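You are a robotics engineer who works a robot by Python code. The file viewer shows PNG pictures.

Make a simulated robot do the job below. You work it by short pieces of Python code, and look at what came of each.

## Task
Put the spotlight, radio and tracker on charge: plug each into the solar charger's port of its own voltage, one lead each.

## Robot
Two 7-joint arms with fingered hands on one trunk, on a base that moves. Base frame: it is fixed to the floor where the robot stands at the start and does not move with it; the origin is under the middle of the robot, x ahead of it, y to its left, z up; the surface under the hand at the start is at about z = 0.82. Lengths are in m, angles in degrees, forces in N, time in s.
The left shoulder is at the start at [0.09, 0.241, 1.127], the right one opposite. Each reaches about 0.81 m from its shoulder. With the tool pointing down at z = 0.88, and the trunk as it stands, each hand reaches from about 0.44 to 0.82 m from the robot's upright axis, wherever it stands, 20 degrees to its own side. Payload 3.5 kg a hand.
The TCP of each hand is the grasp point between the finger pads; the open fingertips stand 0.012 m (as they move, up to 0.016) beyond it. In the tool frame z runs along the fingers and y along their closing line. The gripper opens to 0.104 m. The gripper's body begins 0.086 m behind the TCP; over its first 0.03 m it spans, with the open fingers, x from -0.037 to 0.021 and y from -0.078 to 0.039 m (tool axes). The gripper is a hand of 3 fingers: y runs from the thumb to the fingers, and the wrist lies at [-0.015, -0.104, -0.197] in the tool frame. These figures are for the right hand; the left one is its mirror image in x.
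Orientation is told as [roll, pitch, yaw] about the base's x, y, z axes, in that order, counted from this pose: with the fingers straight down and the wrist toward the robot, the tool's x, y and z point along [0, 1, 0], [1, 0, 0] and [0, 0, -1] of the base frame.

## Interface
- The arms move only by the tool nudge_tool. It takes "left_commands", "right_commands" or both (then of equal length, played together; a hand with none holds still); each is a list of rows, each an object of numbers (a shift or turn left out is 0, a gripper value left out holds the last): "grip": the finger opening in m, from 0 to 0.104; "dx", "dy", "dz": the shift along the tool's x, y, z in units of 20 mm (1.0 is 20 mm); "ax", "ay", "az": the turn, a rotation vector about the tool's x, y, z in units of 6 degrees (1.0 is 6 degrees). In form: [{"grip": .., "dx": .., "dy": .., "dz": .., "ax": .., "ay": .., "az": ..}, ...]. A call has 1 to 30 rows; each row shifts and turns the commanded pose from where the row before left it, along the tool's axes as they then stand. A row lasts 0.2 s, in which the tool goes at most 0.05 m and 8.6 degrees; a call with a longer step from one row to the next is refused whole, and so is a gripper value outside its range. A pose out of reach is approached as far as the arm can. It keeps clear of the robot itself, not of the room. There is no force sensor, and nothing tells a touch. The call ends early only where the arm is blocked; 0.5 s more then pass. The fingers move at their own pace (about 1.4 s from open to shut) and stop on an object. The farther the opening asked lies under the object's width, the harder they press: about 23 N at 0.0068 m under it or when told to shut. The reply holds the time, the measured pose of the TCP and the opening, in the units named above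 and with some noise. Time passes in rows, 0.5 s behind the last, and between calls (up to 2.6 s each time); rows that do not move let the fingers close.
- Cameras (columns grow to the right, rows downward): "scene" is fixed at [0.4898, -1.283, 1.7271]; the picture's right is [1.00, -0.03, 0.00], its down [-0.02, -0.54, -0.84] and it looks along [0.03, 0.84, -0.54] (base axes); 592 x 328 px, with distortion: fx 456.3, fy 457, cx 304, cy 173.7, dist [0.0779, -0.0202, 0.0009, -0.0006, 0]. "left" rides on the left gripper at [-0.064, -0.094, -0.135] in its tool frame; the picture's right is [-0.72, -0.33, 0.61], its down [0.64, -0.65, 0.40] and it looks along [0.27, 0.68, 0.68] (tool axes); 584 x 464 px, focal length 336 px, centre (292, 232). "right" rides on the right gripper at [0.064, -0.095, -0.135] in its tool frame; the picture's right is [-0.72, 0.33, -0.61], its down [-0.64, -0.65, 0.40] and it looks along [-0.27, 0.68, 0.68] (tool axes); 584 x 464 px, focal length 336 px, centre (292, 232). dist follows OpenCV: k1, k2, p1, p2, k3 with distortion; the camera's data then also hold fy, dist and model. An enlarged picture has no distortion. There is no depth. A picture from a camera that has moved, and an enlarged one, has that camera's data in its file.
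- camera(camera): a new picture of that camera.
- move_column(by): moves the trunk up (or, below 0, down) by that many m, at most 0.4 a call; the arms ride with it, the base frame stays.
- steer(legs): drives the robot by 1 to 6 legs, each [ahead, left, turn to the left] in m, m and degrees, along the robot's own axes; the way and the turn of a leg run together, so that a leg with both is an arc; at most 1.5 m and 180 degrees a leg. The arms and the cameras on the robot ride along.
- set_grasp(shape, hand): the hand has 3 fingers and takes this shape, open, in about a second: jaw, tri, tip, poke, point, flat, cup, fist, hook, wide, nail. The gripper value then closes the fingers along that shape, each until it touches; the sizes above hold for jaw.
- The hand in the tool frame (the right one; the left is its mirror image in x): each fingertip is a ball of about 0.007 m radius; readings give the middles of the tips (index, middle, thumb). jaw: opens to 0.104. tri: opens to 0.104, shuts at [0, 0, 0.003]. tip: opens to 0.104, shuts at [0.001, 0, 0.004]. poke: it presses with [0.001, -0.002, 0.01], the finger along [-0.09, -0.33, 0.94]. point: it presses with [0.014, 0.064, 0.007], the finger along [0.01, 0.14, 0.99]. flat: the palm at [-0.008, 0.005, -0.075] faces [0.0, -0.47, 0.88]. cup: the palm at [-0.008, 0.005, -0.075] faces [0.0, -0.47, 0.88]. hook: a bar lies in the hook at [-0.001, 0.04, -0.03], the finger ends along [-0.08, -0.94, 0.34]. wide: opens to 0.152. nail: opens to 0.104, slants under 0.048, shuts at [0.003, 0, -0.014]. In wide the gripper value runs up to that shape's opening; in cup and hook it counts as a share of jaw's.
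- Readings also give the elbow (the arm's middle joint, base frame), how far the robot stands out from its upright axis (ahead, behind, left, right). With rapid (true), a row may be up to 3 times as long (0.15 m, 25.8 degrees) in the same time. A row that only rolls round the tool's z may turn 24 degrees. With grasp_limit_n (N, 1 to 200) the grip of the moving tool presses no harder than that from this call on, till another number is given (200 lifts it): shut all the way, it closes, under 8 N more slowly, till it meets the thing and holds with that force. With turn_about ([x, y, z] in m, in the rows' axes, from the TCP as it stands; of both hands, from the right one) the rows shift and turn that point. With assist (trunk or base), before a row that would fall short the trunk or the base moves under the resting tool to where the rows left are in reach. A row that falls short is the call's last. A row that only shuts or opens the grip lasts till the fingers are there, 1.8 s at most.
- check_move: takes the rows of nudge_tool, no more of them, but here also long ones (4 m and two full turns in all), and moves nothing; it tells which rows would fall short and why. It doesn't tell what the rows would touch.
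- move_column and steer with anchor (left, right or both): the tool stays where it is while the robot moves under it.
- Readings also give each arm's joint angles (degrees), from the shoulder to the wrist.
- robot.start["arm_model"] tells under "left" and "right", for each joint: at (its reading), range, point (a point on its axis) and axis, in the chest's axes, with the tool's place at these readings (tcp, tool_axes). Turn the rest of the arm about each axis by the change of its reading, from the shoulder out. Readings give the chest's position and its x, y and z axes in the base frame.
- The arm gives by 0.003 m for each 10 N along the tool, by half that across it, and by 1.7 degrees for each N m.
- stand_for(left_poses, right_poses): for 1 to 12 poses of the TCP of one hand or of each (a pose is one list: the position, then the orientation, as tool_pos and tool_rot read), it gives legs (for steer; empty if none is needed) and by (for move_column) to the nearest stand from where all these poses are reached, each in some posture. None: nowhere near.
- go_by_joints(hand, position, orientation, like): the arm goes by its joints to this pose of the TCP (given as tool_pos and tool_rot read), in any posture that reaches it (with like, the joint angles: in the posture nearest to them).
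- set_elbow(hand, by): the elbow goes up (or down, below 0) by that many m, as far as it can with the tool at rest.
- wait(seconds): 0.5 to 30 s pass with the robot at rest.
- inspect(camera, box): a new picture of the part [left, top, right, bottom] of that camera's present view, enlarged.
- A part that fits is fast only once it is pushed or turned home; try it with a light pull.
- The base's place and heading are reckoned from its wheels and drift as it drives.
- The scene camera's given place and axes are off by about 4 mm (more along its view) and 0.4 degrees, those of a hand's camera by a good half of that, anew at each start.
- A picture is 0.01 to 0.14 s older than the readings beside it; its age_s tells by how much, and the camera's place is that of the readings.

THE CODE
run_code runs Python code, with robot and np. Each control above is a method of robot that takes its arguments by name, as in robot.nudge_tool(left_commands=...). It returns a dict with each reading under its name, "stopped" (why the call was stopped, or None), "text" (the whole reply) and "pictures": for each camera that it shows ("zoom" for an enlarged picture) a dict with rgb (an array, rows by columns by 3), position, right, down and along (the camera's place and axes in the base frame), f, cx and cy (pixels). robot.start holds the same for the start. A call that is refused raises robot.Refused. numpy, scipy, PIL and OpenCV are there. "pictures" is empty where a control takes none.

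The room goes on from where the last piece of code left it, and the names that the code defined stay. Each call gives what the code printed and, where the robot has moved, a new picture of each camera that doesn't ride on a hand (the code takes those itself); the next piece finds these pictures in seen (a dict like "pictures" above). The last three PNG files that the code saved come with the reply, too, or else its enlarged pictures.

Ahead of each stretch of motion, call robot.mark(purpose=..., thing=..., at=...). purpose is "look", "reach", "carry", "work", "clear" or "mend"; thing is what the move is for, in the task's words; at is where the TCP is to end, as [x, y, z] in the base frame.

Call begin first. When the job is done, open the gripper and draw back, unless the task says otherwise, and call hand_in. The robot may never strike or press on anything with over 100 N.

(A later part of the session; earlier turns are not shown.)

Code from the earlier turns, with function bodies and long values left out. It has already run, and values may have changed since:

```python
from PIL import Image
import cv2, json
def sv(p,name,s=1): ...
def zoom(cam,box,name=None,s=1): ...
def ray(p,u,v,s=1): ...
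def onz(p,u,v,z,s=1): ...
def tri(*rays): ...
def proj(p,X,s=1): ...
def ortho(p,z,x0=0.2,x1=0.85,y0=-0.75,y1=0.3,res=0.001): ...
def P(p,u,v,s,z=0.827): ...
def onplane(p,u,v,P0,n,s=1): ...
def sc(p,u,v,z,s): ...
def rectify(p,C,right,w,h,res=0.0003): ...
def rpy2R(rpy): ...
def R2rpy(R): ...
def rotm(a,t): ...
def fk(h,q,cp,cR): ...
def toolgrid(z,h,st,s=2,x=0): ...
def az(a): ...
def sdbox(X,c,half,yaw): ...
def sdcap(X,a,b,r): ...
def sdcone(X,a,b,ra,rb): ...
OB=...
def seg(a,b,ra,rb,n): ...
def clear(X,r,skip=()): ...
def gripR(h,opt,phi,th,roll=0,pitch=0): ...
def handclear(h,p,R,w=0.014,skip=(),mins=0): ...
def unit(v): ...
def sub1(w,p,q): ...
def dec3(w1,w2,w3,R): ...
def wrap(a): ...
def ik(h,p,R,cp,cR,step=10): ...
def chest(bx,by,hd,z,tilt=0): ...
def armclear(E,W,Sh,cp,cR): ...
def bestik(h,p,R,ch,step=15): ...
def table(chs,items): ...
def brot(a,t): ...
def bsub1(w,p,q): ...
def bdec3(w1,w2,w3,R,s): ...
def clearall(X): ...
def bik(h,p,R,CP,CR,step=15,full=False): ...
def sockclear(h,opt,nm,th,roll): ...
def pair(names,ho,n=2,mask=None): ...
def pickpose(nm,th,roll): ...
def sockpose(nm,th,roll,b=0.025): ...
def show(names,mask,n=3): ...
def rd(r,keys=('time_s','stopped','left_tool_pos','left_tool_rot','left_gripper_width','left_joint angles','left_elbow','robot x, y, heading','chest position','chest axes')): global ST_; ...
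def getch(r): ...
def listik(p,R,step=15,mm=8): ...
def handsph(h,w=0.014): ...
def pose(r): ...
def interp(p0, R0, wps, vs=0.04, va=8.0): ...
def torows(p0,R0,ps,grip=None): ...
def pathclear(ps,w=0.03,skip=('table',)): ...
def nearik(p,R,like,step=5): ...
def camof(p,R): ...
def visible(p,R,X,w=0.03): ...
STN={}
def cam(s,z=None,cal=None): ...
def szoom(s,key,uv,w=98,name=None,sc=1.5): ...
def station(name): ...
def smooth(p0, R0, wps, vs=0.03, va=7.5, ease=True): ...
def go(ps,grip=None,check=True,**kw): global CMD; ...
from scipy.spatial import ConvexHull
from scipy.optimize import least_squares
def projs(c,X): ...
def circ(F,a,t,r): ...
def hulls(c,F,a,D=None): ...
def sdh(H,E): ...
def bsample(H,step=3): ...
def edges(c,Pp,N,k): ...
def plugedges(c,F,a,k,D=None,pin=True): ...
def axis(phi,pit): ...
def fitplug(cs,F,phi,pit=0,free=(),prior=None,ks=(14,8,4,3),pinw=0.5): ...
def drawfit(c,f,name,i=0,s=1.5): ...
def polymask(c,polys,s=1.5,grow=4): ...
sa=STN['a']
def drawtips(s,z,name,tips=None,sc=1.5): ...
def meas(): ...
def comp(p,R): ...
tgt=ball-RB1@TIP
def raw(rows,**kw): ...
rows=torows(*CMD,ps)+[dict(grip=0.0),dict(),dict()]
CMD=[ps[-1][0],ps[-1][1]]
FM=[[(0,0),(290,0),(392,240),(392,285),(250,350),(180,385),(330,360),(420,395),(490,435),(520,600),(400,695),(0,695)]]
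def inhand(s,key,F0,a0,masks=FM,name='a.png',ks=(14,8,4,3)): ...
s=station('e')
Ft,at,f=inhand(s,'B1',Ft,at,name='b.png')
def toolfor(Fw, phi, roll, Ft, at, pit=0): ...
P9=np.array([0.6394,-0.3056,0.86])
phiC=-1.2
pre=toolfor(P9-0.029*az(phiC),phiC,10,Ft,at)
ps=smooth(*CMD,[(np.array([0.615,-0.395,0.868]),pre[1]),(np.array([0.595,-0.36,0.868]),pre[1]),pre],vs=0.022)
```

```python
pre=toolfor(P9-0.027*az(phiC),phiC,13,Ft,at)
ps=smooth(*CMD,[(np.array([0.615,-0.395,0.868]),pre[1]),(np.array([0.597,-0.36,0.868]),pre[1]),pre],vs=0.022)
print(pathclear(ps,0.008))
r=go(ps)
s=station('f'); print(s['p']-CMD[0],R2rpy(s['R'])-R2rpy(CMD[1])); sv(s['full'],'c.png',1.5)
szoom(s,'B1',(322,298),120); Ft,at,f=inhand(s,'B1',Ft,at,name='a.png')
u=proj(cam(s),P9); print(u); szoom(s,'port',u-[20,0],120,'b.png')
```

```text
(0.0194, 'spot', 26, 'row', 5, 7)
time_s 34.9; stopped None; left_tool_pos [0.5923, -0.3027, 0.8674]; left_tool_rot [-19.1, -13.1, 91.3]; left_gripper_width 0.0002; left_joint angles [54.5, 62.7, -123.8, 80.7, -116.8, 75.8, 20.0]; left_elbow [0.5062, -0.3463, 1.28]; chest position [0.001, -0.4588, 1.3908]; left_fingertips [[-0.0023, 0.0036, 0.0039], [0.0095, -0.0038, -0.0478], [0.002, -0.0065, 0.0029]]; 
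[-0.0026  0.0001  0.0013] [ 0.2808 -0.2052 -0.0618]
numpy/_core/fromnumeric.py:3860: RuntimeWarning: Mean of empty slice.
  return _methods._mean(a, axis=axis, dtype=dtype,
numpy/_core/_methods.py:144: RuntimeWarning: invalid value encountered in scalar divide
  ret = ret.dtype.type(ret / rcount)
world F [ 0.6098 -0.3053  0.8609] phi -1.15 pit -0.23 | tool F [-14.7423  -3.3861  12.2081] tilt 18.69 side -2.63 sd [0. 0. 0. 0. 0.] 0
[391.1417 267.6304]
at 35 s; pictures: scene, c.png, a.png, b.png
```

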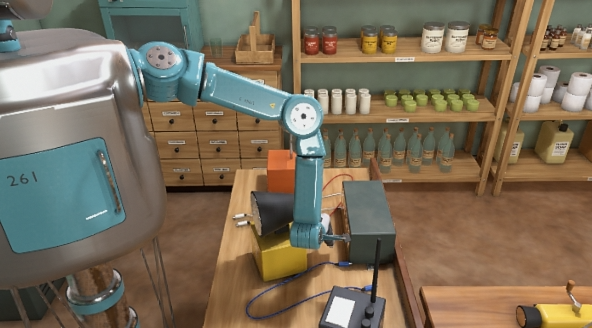

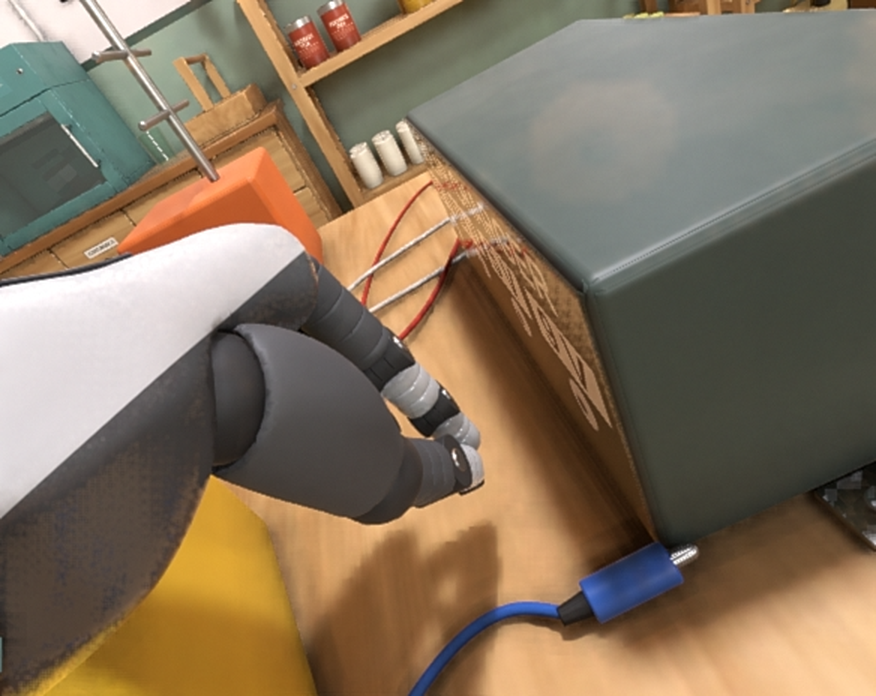

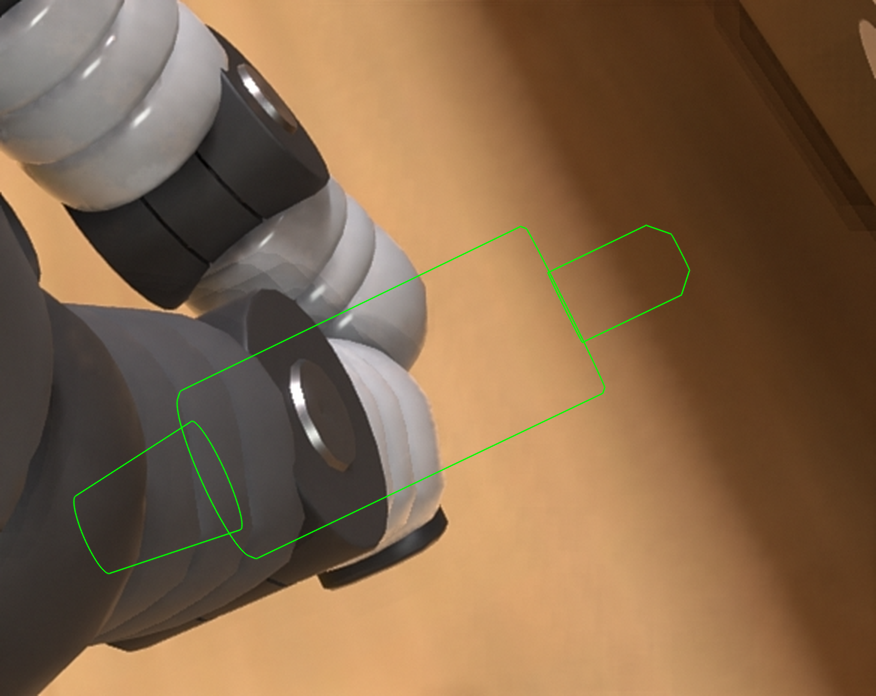

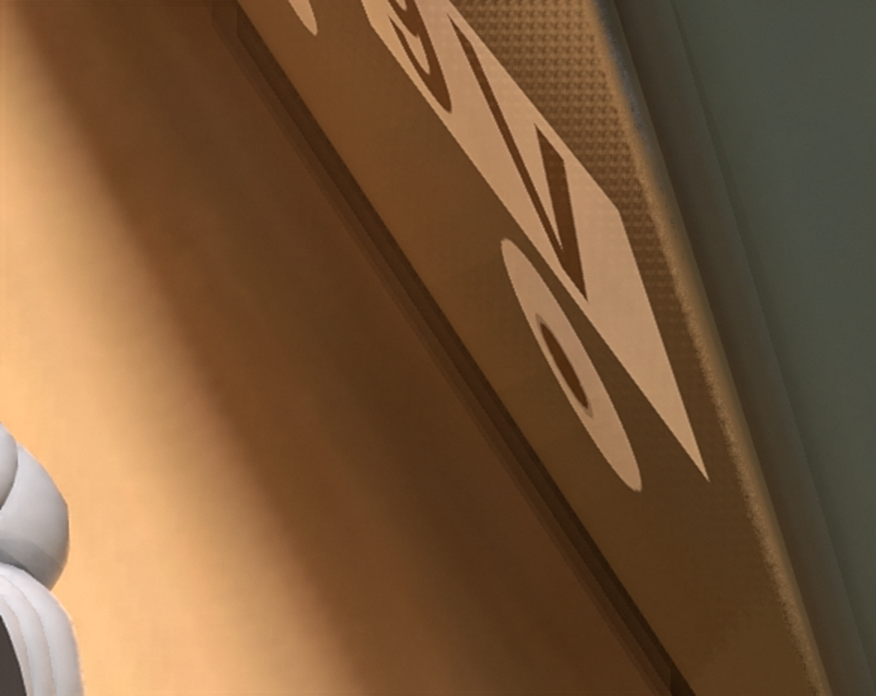

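```python
s=STN['f']; z=szoom(s,'fallen',(420,388),120); c=cam(s,z)
F0=onz(cam(s),672,562,0.8265,1.5); T0=onz(cam(s),590,599,0.8265,1.5)
f=fitplug([c],F0,np.degrees(np.arctan2(*(F0-T0)[[1,0]]))); print(F0,f['F'],f['phi'],f['pit'],f['sd']); drawfit(c,f,'a.png'); fB1=f
def fitring(c,X,phi,r0=0.01,name=None,prior=None,ks=(10,5,3),freer=False,freephi=False,cs=None):
    cs=cs or [c]; x=np.r_[np.array(X)*1000,phi,r0*1000]
    def H(c,x): return ConvexHull(projs(c,circ(x[:3]/1000,az(x[3]),0,x[4]/1000)))
    for k in ks:
        Es=[edges(c,*bsample(H(c,x),2),k) for c in cs]
        def res(y):
            o=[sdh(H(c,y),E) for c,E in zip(cs,Es)]+[[(y[4]-r0*1000)*(0 if freer else 300),(y[3]-phi)*(0 if freephi else 30)]]
            if prior: o.append(prior(y[:3]/1000))
            return np.concatenate(o)
        so=least_squares(res,x,loss='soft_l1',f_scale=0.5); x=so.x
    if name:
        c=cs[0]; im=np.array(Image.fromarray(c['rgb']).resize((int(c['rgb'].shape[1]*1.5),int(c['rgb'].shape[0]*1.5)),Image.LANCZOS)); h=H(c,x)
        cv2.polylines(im,[np.round(((h.points[h.vertices]+0.5)*1.5-0.5)*16).astype(np.int32)],True,(0,255,0),1,cv2.LINE_AA,4); Image.fromarray(im).save(name)
    return x[:3]/1000,x[3],x[4],float(np.sqrt(np.mean(res(x)**2)))
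cf_=cam(s,s['z']['port']); ca_=cam(sa,sa['z']['ports'])
X=onz(cf_,568,362,0.86,1.5); print(X)
print('f',fitring(cf_,X,-1.2,freer=True,freephi=True,prior=lambda X:[(X[2]-0.86)*1e5],name='b.png'))
print('a',fitring(ca_,P9,-1.2,freer=True,freephi=True,prior=lambda X:[(X[2]-0.86)*1e5],name='c.png'))
print('both',fitring(None,X,-1.2,freer=True,freephi=True,cs=[cf_,ca_]))
```

```text
[ 0.6371 -0.3495  0.8265] [ 0.6364 -0.3499  0.8283] 1.4023597325194979 -0.0591956270238439 [0.0175 0.0393 0.0814 0.1077 0.2231]
[ 0.6379 -0.306   0.86  ]
f (array([ 0.6379, -0.3061,  0.86  ]), np.float64(-1.0992355374925133), np.float64(9.972282090371005), 0.3300129369549697)
a (array([ 0.6393, -0.306 ,  0.86  ]), np.float64(-1.2759237393302518), np.float64(9.7585614888419), 0.24865451026114696)
both (array([ 0.637 , -0.3103,  0.8641]), np.float64(-1.1800222181997015), np.float64(9.71015800159969), 0.5109310767196589)
at 35 s; pictures: a.png, b.png, c.png
```

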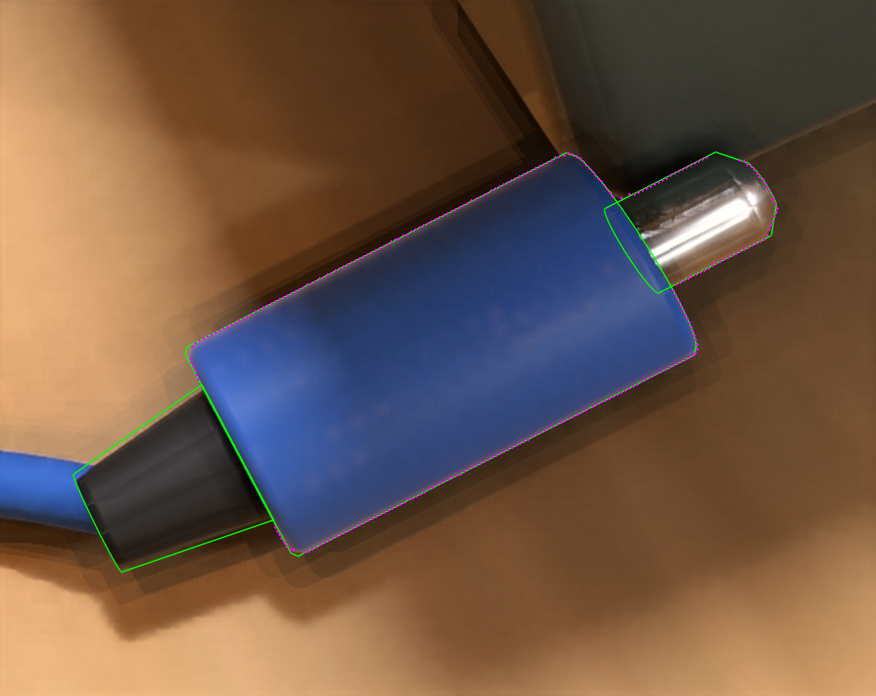

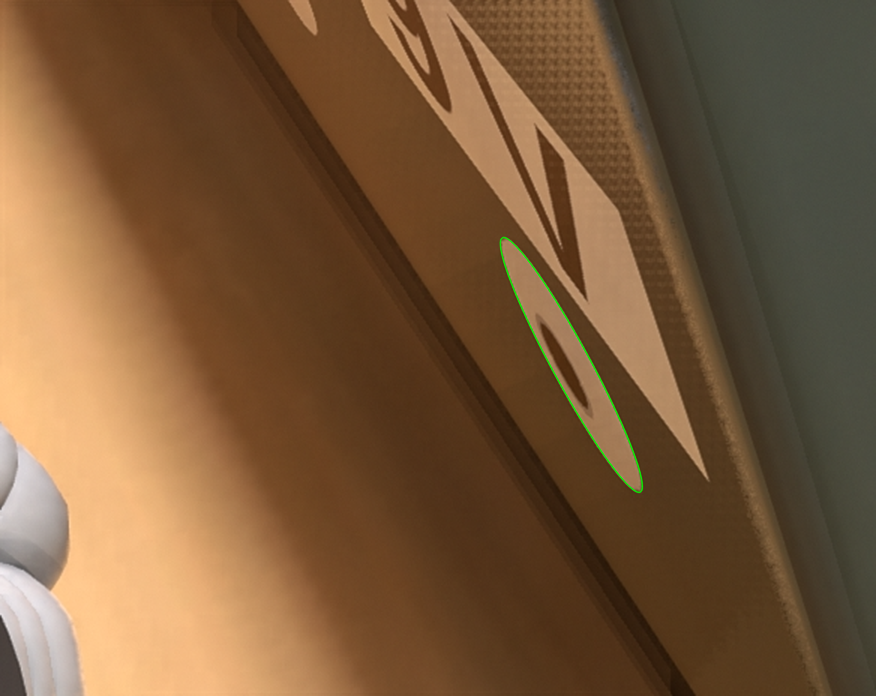

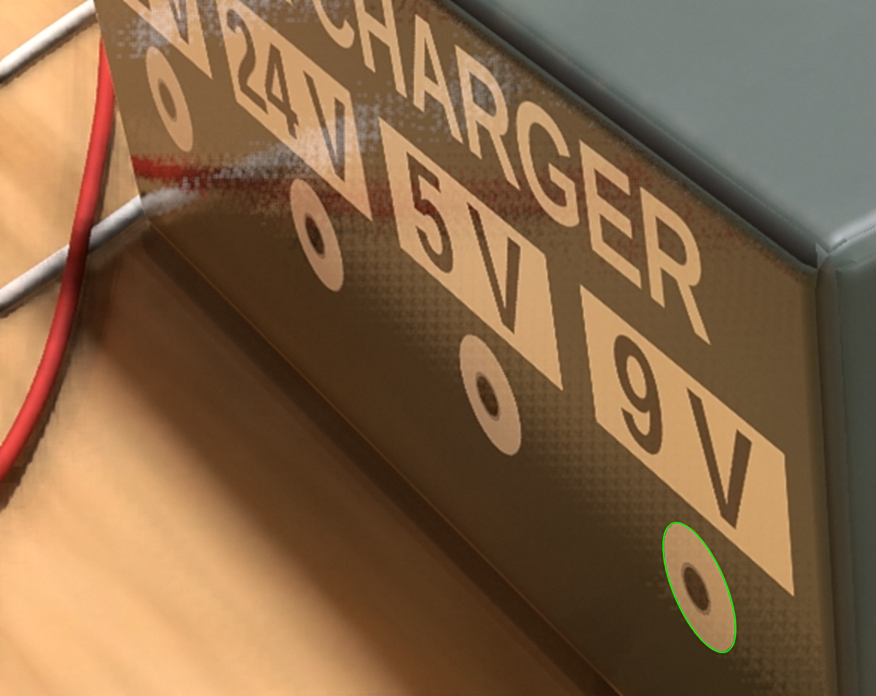

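```python
robot.mark(purpose='mend',thing='blue lead, first plug, which slipped out',at=[0.619,-0.350,0.83])
r=robot.set_grasp(shape='nail',hand='left'); rd(r); print(r['left_fingertips'])
Rg=gripR('left','B',1.4,12,0)
ps=smooth(*CMD,[(np.array([0.612,-0.350,0.866]),Rg)],vs=0.012)
print(pathclear(ps,0.06))
r=go(ps,grip=0.028)
s=station('g'); sv(s['full'],'a.png',1.5); z=szoom(s,'tips',(300,300),170); drawtips(s,z,'b.png')
zs=zoom('scene',[305,222,375,280],'c.png',2)
```

```text
time_s 35.8; stopped None; left_tool_pos [0.5924, -0.3029, 0.8674]; left_tool_rot [-19.1, -13.1, 91.3]; left_gripper_width 0.0939; left_joint angles [54.5, 62.7, -123.8, 80.6, -116.7, 75.9, 19.9]; left_elbow [0.5043, -0.3456, 1.277]; robot x, y, heading [-0.0035, -0.4511, -61.8]; chest position [0.001, -0.4587, 1.3908]; chest axes [[0.4706, -0.8819, -0.0273], [0.8822, 0.4708, 0.0], [0.0128, -0.024, 0.9996]]; 
[[0.0002, 0.0547, 0.0032], [0.0086, -0.0028, -0.0474], [0.0, -0.0536, 0.0043]]
(0.0202, 'charger', 8, 'row', 4, 5)
time_s 37.3; stopped None; left_tool_pos [0.6126, -0.3503, 0.866]; left_tool_rot [-12.1, -0.1, 91.3]; left_gripper_width 0.0316; left_joint angles [57.6, 67.6, -118.8, 79.6, -112.0, 66.1, 7.9]; left_elbow [0.5118, -0.3317, 1.3021]; chest position [0.001, -0.4587, 1.3908]; left_fingertips [[-0.0025, 0.0212, -0.0145], [0.0086, -0.0028, -0.0474], [-0.002, -0.0254, -0.0148]];
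at 37 s; pictures: scene, a.png, b.png, c.png
```

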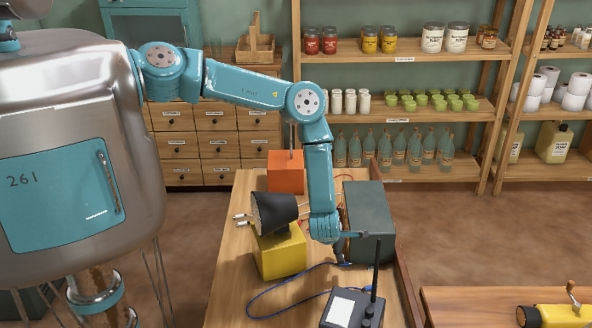

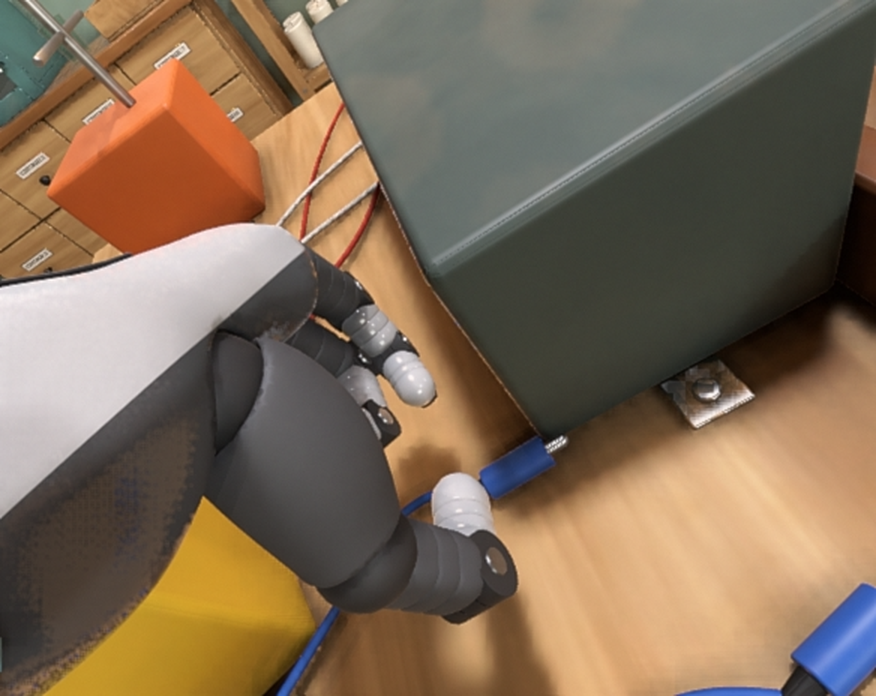

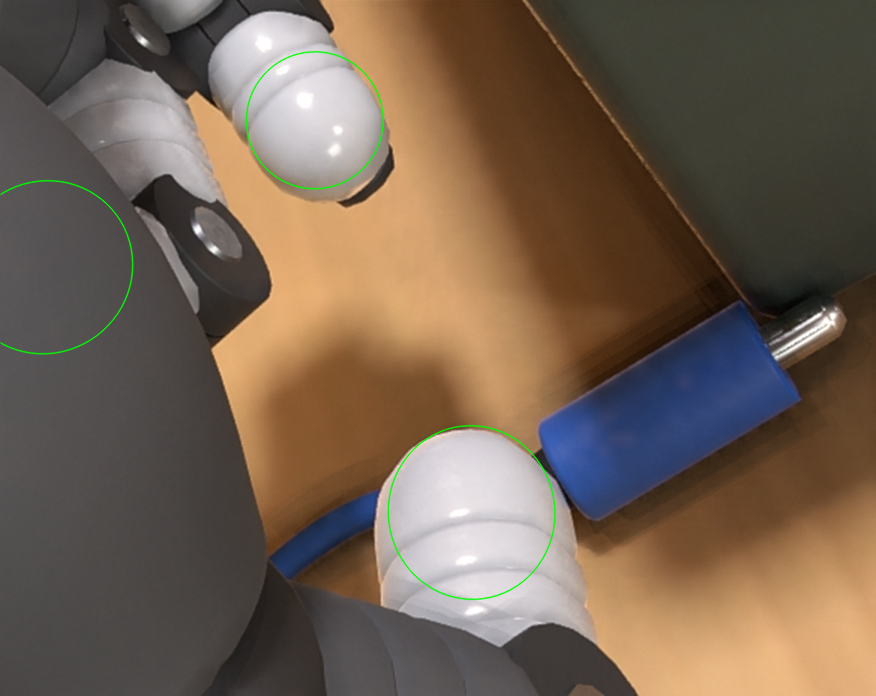

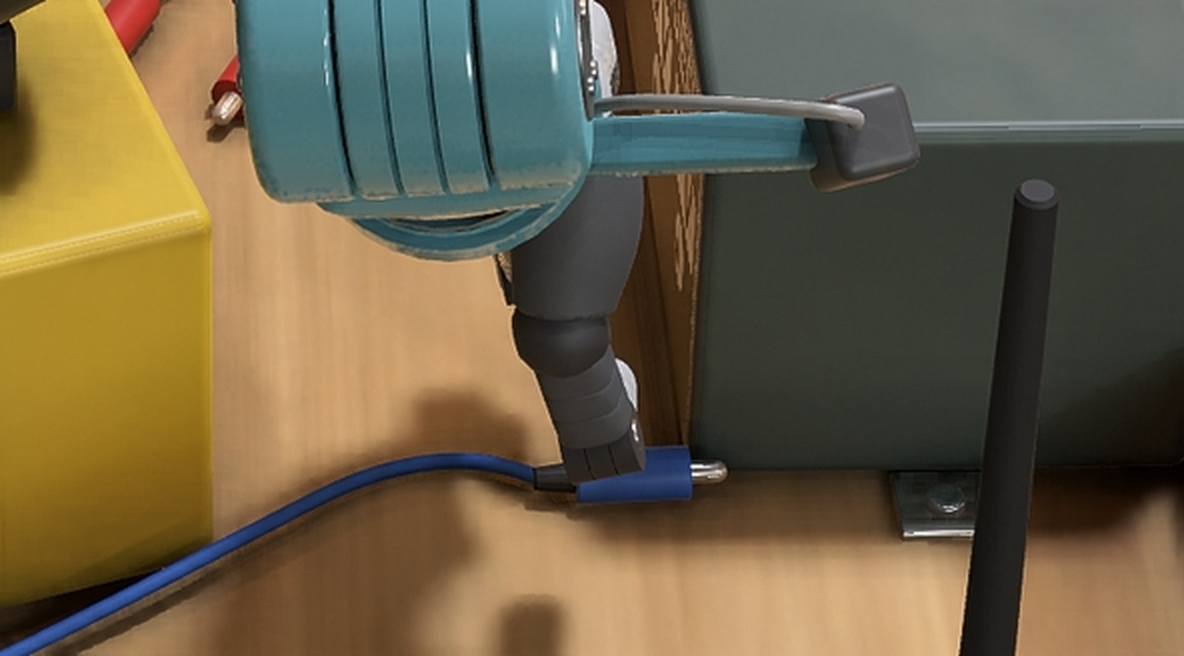

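```python
s=STN['g']
z1=szoom(s,'thumb',(315,365),110,'a.png'); z2=szoom(s,'index',(262,240),98,'b.png')
def toolpt(s,c,u,v,x,sc=1.5):
    o,d=ray(c,u,v,sc); o=s['R'].T@(o-s['p']); d=s['R'].T@d; return (o+d*(x-o[0])/d[0])*1000
cf=cam(s)
for x in (-0.008,-0.010,-0.012): print('thumb IP',toolpt(s,cf,496,562,x))
print('tips',s['tips']*1000)
zs=zoom('scene',[325,245,360,272],'c.png',2)
```

```text
thumb IP [ -8.     -49.5631 -21.9711]
thumb IP [-10.     -51.168  -26.0079]
thumb IP [-12.     -52.7729 -30.0446]
tips [[ -2.5  21.2 -14.5]
 [  8.6  -2.8 -47.4]
 [ -2.  -25.4 -14.8]]
at 37 s; pictures: a.png, b.png, c.png
```

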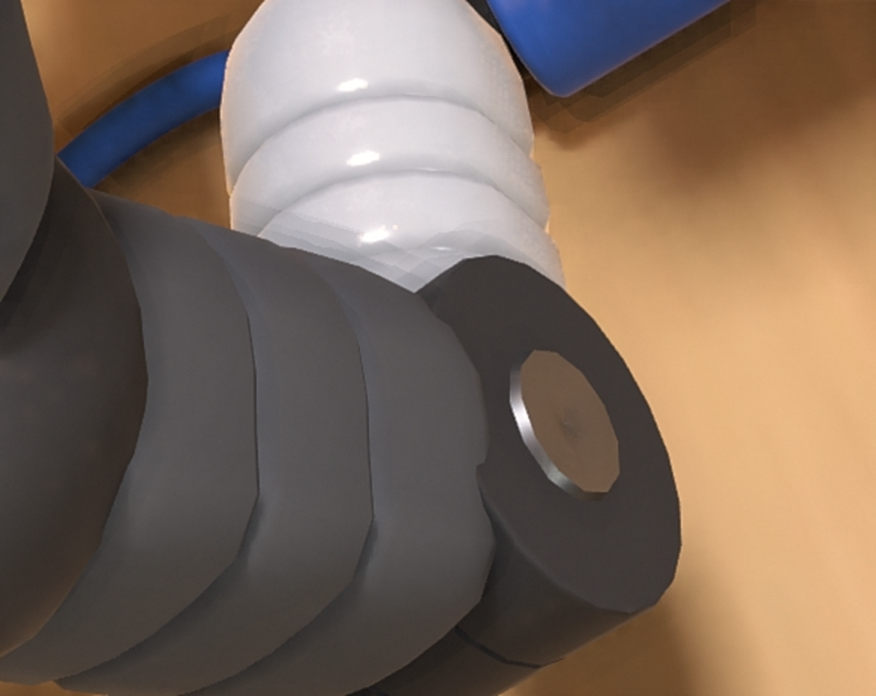

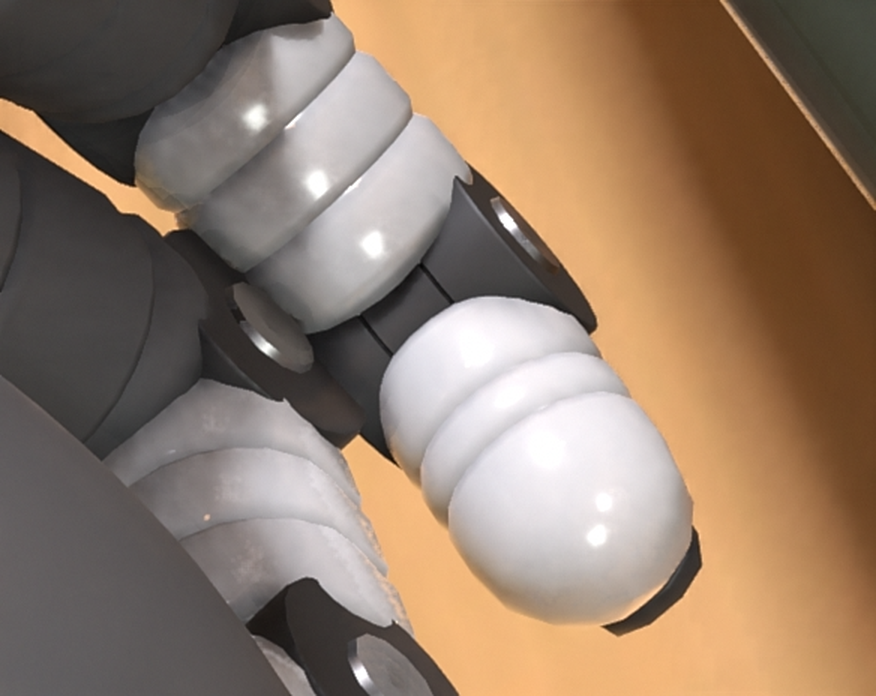

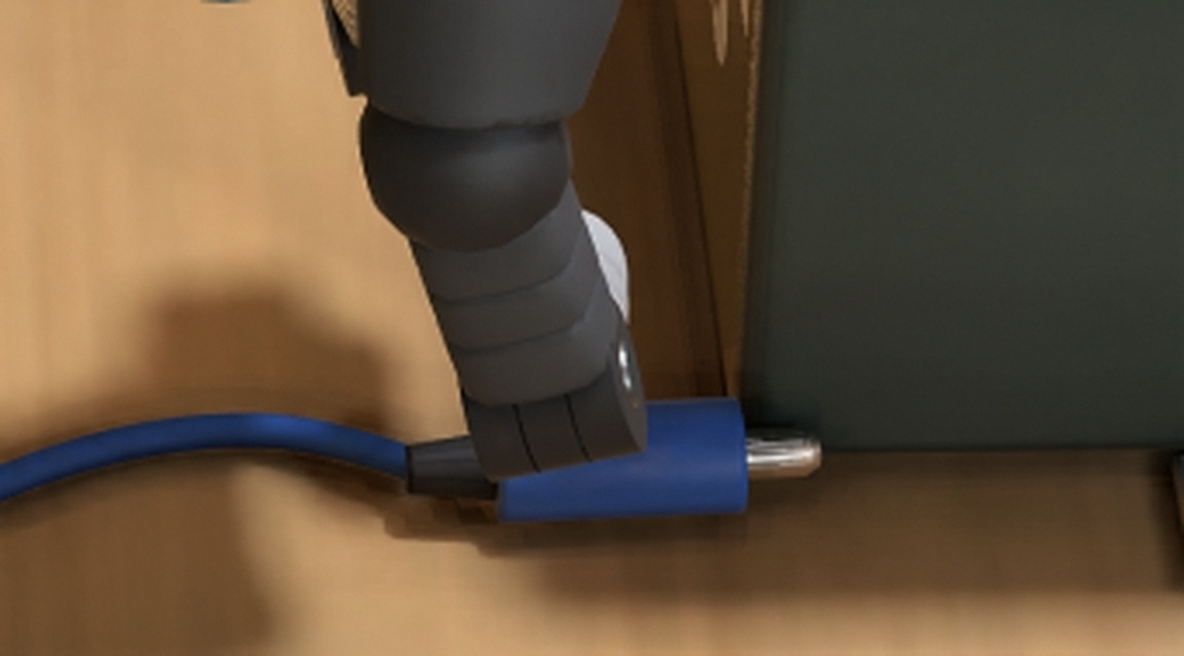

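```python
HM=np.zeros((464,584),np.uint8); cv2.fillPoly(HM,[np.array([(0,175),(150,140),(205,145),(295,215),(330,290),(390,400),(385,464),(0,464)])],1)
sift=cv2.SIFT_create(contrastThreshold=0.015)
def feats(s):
    if 'kp' not in s:
        g=cv2.cvtColor(cv2.resize(s['full']['rgb'],None,fx=2,fy=2,interpolation=cv2.INTER_CUBIC),cv2.COLOR_RGB2GRAY)
        k,d=sift.detectAndCompute(g,cv2.resize(1-HM,None,fx=2,fy=2,interpolation=cv2.INTER_NEAREST))
        s['kp']=(np.array([a.pt for a in k])+0.5-0.25)/2-0.5; s['de']=d
    return s['kp'],s['de']
def rays(c,U):
    d=c['along']+((U[:,0]-c['cx'])/c['f'])[:,None]*c['right']+((U[:,1]-c['cy'])/c['f'])[:,None]*c['down']; return d/np.linalg.norm(d,axis=1)[:,None]
def epi(s1,s2,U1,U2,cal):
    c1=cam(s1,cal=cal);c2=cam(s2,cal=cal); d1=rays(c1,U1);d2=rays(c2,U2); b=unit(c2['position']-c1['position'])
    n1=np.cross(b,d1); n2=np.cross(b,d2); return (n1*d2).sum(1)/np.sqrt((n1**2).sum(1)+(n2**2).sum(1))*336
MT={}
def match(a,b):
    if (a,b) not in MT:
        k1,d1=feats(STN[a]);k2,d2=feats(STN[b]); m=cv2.BFMatcher().knnMatch(d1,d2,k=2); m=[x for x,y in m if x.distance<0.72*y.distance]
        U1=k1[[x.queryIdx for x in m]].reshape(-1,2);U2=k2[[x.trainIdx for x in m]].reshape(-1,2); ok=np.abs(epi(STN[a],STN[b],U1,U2,np.zeros(6)))<2.5; MT[a,b]=(U1[ok],U2[ok])
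    return MT[a,b]
import itertools
def calib(names,extra=None):
    prs=[(a,b) for a,b in itertools.combinations(names,2) if np.linalg.norm(STN[a]['c']-STN[b]['c'])>0.02 and len(match(a,b)[0])>7]
    def res(x):
        cal=x*np.array([1e-3]*3+[np.radians(0.1)]*3)
        return np.concatenate([epi(STN[a],STN[b],*match(a,b),cal)/0.3 for a,b in prs]+[x[:3]/1.6,x[3:]/1.6]+([extra(cal)] if extra else []))
    so=least_squares(res,np.zeros(6),loss='soft_l1'); sd=np.sqrt(np.diag(np.linalg.inv(so.jac.T@so.jac)))
    cal=so.x*np.array([1e-3]*3+[np.radians(0.1)]*3)
    print('cal mm',so.x[:3],'deg',so.x[3:]/10,'sd',sd[:3],sd[3:]/10)
    print([(a+b,len(match(a,b)[0]),round(float(np.median(np.abs(epi(STN[a],STN[b],*match(a,b),np.zeros(6))))),2),round(float(np.median(np.abs(epi(STN[a],STN[b],*match(a,b),cal)))),2)) for a,b in prs])
    return cal
cal=calib(['a','b','c','e','f','g'])
```

```text
cal mm [-1.8908  2.5953  0.2808] deg [-0.2109  0.3333 -0.5038] sd [0.68   1.1007 0.5107] [0.063  0.0585 0.073 ]
[('ab', 42, 0.09, 0.14), ('ac', 27, 0.31, 0.24), ('ae', 30, 0.28, 0.33), ('af', 18, 0.69, 0.44), ('ag', 45, 0.31, 0.31), ('bc', 91, 0.38, 0.33), ('bf', 13, 0.26, 0.58), ('bg', 31, 0.37, 0.42), ('ce', 103, 0.62, 0.54), ('eg', 13, 0.34, 0.24), ('fg', 38, 0.6, 0.24)]
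at 37 s; pictures: none, as the robot has not moved
```

```python
s=STN['g']; z=szoom(s,'B1',(348,310),110); c=polymask(cam(s,z),[[(0,330),(190,330),(260,420),(300,695),(0,695)]])
f=fitplug([c],fB1['F'],fB1['phi']); print(f['F'],f['phi'],f['pit'],f['sd']); drawfit(c,f,'a.png')
NT=np.array([-0.0022,-0.002,-0.0146])
Rg=gripR('left','B',f['phi'],18,0); Fp=f['F'].copy()
ball=Fp-0.0185*az(f['phi']); ball[2]=0.8305; tgt=ball-Rg@NT; print(tgt)
hs=handsph('left',0.03); m=hs[:,2]<-0.03; print(clear(hs[m,:3]@Rg.T+tgt,hs[m,3]))
pm,Rm=meas(); print(pm-CMD[0],R2rpy(Rm)-R2rpy(CMD[1]))
```

```text
[ 0.6366 -0.3503  0.829 ] 1.4063582239237145 -0.47447876203051986 [0.0303 0.0887 0.1689 0.2369 0.455 ]
[ 0.6205 -0.3487  0.8159]
(0.015369615937633538, 'charger', 5)
[ 0.     -0.0013  0.0006] [-0.0868 -0.2562 -0.2697]
at 37 s; pictures: a.png
```

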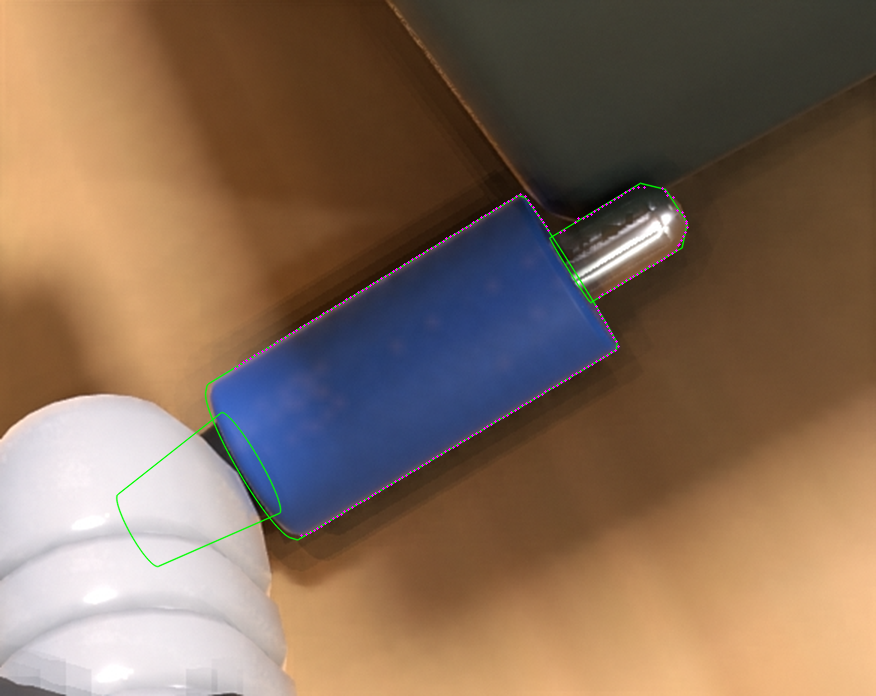

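```python
tgt=tgt+[0,0.0008,-0.0003]
p=tgt+[0,0.0005,-0.0008]
ps=interp(*CMD,[(p+[-0.001,0,0.016],Rg,0.018),(p,Rg,0.008)])
r=go(ps)
s=station('h'); print(s['p']-tgt,s['p']-CMD[0],R2rpy(s['R'])-R2rpy(Rg))
z=szoom(s,'B1',(305,290),140,'b.png'); c=cam(s,z)
zs=zoom('scene',[322,248,357,275],'c.png',2)
```

```text
time_s 38.9; stopped None; left_tool_pos [0.6202, -0.3473, 0.8153]; left_tool_rot [-18.1, 0.3, 91.3]; left_gripper_width 0.0291; left_joint angles [49.2, 58.0, -118.9, 67.0, -114.1, 59.3, 14.5]; left_elbow [0.497, -0.3579, 1.2555]; chest position [0.0011, -0.4588, 1.3908]; left_fingertips [[-0.0025, 0.0212, -0.0145], [0.0086, -0.0028, -0.0474], [-0.0025, -0.0221, -0.0152]]; 
[ 0.0004  0.0009 -0.0003] [0.0004 0.0004 0.0005] [ 0.0964  0.0936 -0.1469]
at 39 s; pictures: scene, b.png, c.png
```

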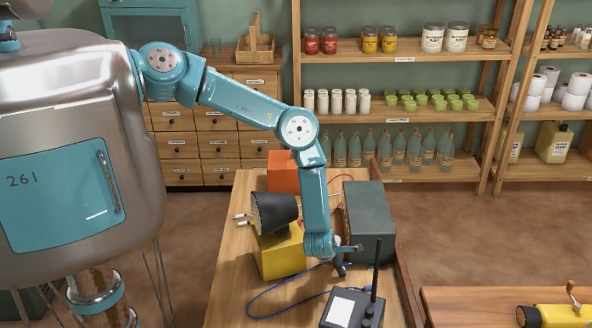

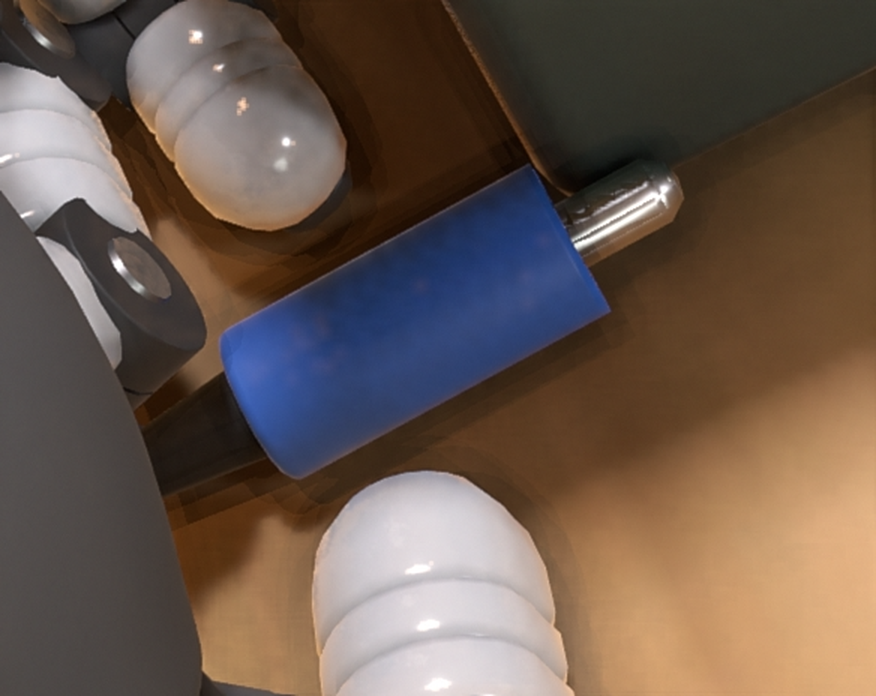

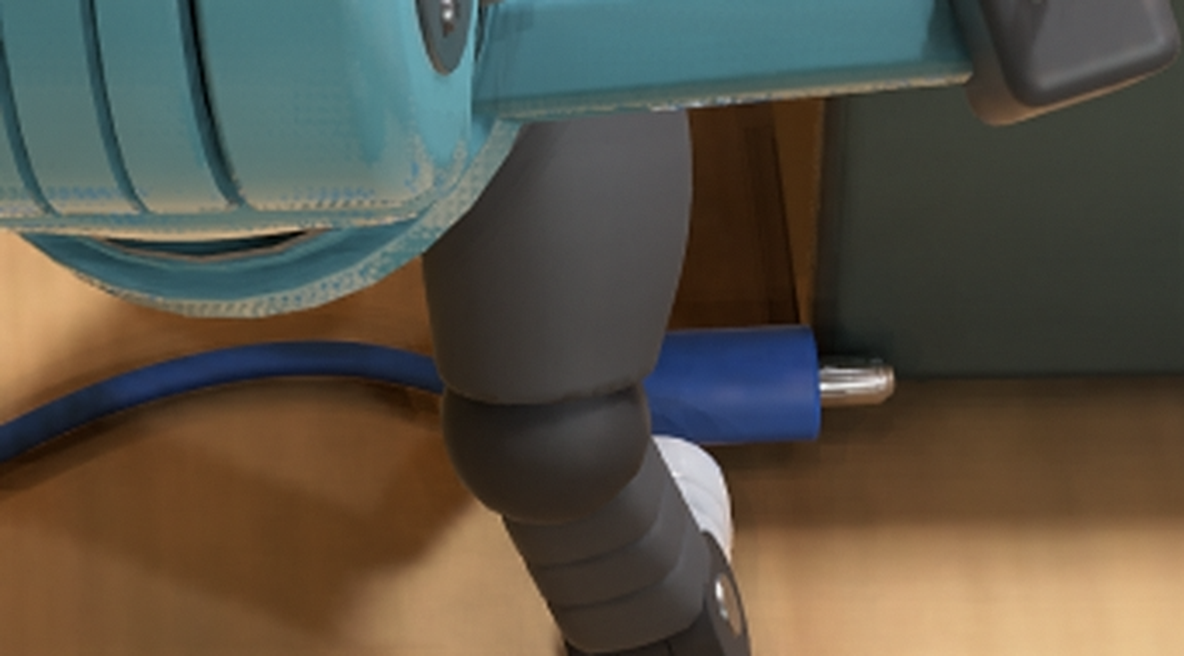

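```python
ps=[(CMD[0]+[0,0,-0.0015],CMD[1])]
rows=torows(*CMD,ps)+[dict(grip=0.0)]
r=raw(rows,grasp_limit_n=5); CMD=[ps[-1][0],ps[-1][1]]
s=station('i'); print(s['p']-tgt,s['p']-CMD[0])
z=szoom(s,'B1',(312,282),120,'b.png')
```

```text
time_s 40.2; stopped None; left_tool_pos [0.6199, -0.3471, 0.8139]; left_tool_rot [-18.1, 0.2, 91.3]; left_gripper_width 0.0084; left_joint angles [48.9, 57.8, -118.9, 66.6, -114.0, 59.2, 14.4]; left_elbow [0.4954, -0.3584, 1.2546]; chest position [0.0008, -0.4587, 1.3908]; left_fingertips [[-0.0025, 0.0082, -0.0132], [0.0077, -0.0042, -0.0467], [-0.0033, -0.0145, -0.0151]]; 
[-0.0014  0.0006 -0.0019] [-0.0014  0.0001  0.0004]
at 40 s; pictures: scene, b.png
```

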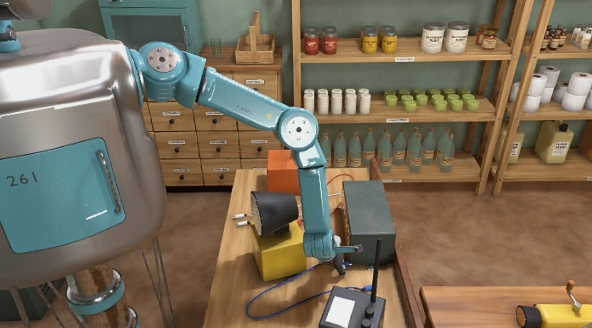

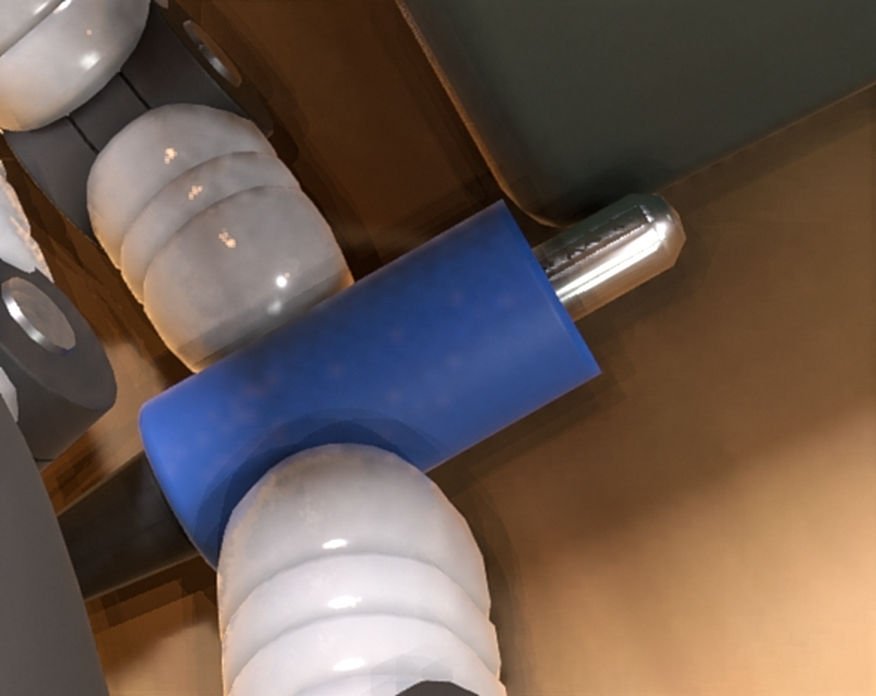

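```python
NM=[[(0,0),(270,100),(355,270),(355,290),(195,378),(120,420),(0,500)],[(215,575),(240,480),(340,435),(430,465),(500,580),(500,695),(0,695),(0,520),(70,520),(90,600)]]
s=STN['i']; Ft,at,f=inhand(s,'B1',s['R'].T@(np.array([0.6366,-0.3503,0.828])-s['p']),s['R'].T@az(1.4),masks=NM)
def rel(s,Ft,at):
    out=[]
    for t in s['tips'][[0,2]]:
        d=t-Ft; ax_=d@at; v=d-ax_*at; up=unit(np.cross(at,[0,1,0])); up=up if up[2]<0 else -up
        out.append('back %.1f side %.1f up %.1f'%(-ax_*1000,v[1]*1000,v@up*1000))
    print(out)
rel(s,Ft,at)
s=STN['e']; Fe,ae,_=inhand(s,'B1',np.array([-14.841,-2.9903,11.9743])/1000,unit([-np.cos(0.327),-0.047,np.sin(0.327)]),name=None); rel(s,Fe,ae)
s=STN['i']; z=szoom(s,'tips',(300,280),140); drawtips(s,z,'b.png')
```

```text
world F [ 0.6366 -0.3503  0.8273] phi 2.37 pit -0.09 | tool F [-20.7264  -3.3894  -7.4882] tilt 17.99 side 1.12 sd [0.0265 0.0841 0.125  0.2338 0.3459] 172
['back 18.9 side 12.0 up -0.2', 'back 19.1 side -10.7 up 1.9']
world F [ 0.6836 -0.399   0.8513] phi 12.31 pit -0.54 | tool F [-14.8417  -2.9928  11.9703] tilt 18.72 side -2.68 sd [0.0396 0.1074 0.1847 0.3144 0.507 ] 142
['back 16.5 side 11.0 up 2.9', 'back 16.7 side -9.4 up 3.6']
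at 40 s; pictures: a.png, b.png
```

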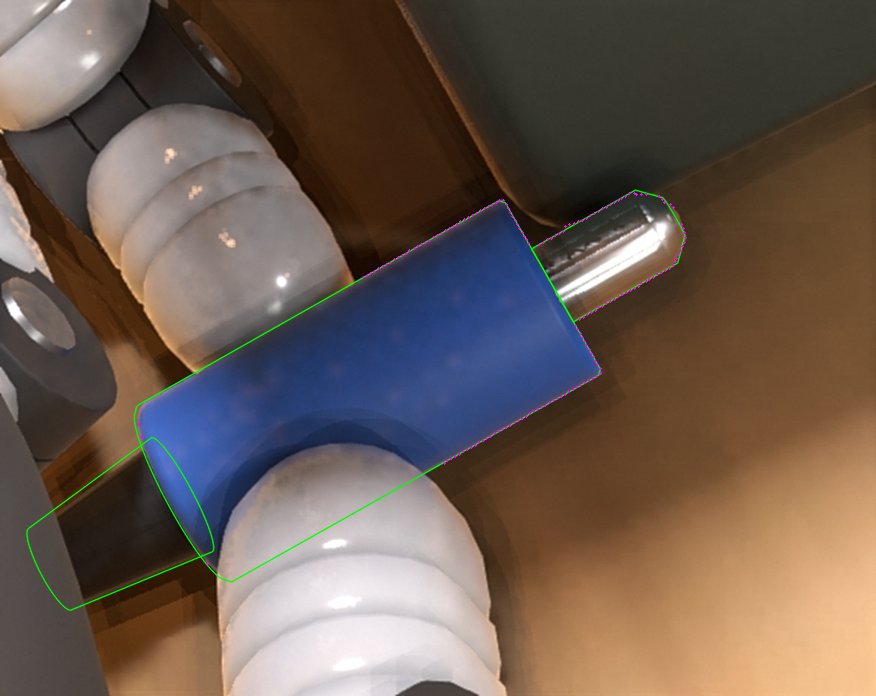

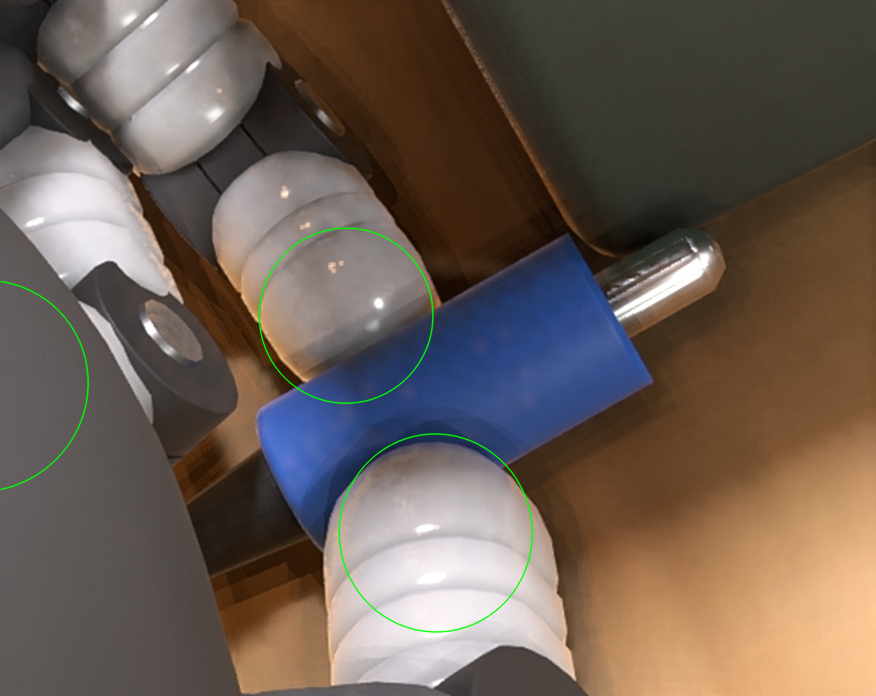

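```python
ps=interp(*CMD,[(CMD[0]+[-0.003,-0.001,0.016],CMD[1],0.0085)])
r=go(ps)
s=station('j'); szoom(s,'B1',(312,282),120); Ft,at,f=inhand(s,'B1',Ft,at,masks=NM,name='a.png'); rel(s,Ft,at)
```

```text
time_s 41.1; stopped None; left_tool_pos [0.6164, -0.3488, 0.8282]; left_tool_rot [-18.1, 0.2, 91.2]; left_gripper_width 0.0069; left_joint angles [51.2, 60.9, -119.1, 72.1, -115.9, 61.5, 16.0]; left_elbow [0.5023, -0.3498, 1.2713]; chest position [0.0011, -0.4587, 1.3908]; left_fingertips [[-0.0025, 0.0082, -0.0132], [0.0074, -0.0036, -0.0538], [-0.0025, -0.0137, -0.0154]]; 
world F [ 0.6344 -0.3508  0.842 ] phi -0.02 pit -1.37 | tool F [-20.5447  -3.0425  -5.8693] tilt 19.23 side -1.13 sd [0.043  0.145  0.2363 0.2939 0.4725] 52
['back 19.7 side 10.9 up 1.0', 'back 20.0 side -11.1 up 3.1']
at 41 s; pictures: scene, a.png
```

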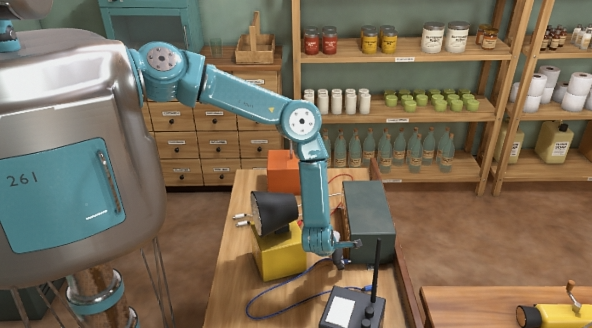

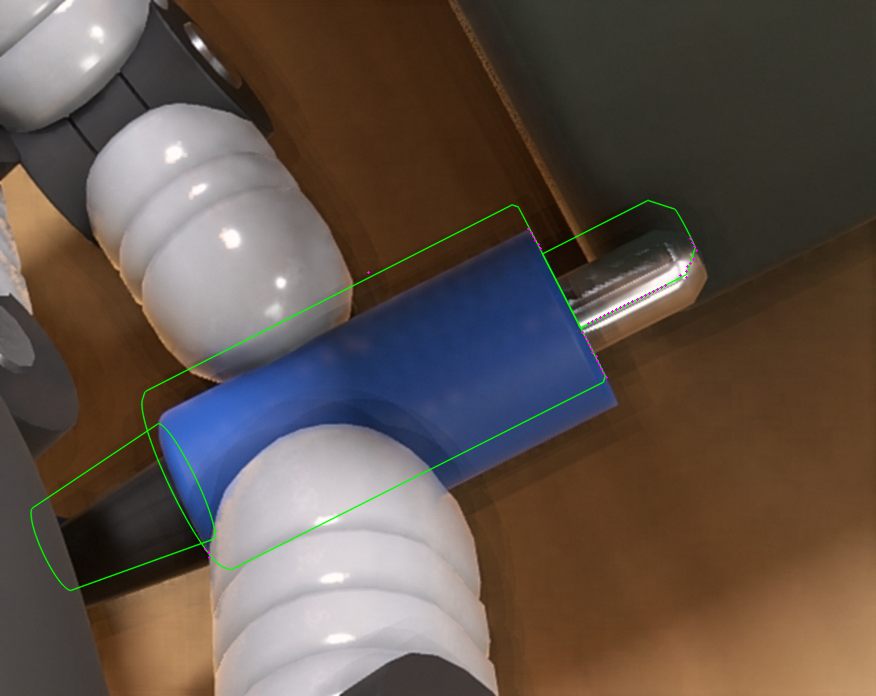

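```python
NM=[[(0,0),(270,100),(355,270),(355,325),(225,385),(120,420),(0,500)],[(205,545),(235,465),(335,418),(430,460),(490,570),(500,695),(0,695),(0,520),(70,520),(90,600)]]
s=STN['j']; Ft,at,f=inhand(s,'B1',np.array([-20.2,-3.3,-3.5])/1000,at,masks=NM,name='a.png',ks=(22,14,8,4,3)); rel(s,Ft,at)
r=robot.wait(seconds=1.0); rd(r,('time_s','left_gripper_width','left_fingertips'))
s=station('k'); szoom(s,'B1',(312,282),120); Ft,at,f=inhand(s,'B1',Ft,at,masks=NM,name='b.png',ks=(22,14,8,4,3)); rel(s,Ft,at)
```

```text
world F [ 0.6343 -0.3513  0.8394] phi -0.47 pit -1.17 | tool F [-19.6627  -3.5276  -3.4242] tilt 19.04 side -1.59 sd [0.022  0.0629 0.096  0.1954 0.2904] 174
['back 19.7 side 11.2 up 3.6', 'back 19.8 side -10.7 up 5.7']
time_s 42.1; left_gripper_width 0.0063; left_fingertips [[-0.004, 0.0089, -0.0124], [0.0074, -0.0036, -0.0538], [-0.0028, -0.014, -0.0142]]; 
world F [ 0.6344 -0.352   0.8388] phi -1.44 pit -2.30 | tool F [-19.9103  -4.0824  -3.1139] tilt 20.15 side -2.56 sd [0.0215 0.0693 0.1073 0.1997 0.2951] 175
['back 18.7 side 12.1 up 3.2', 'back 19.4 side -10.8 up 4.5']
at 42 s; pictures: scene, a.png, b.png
```

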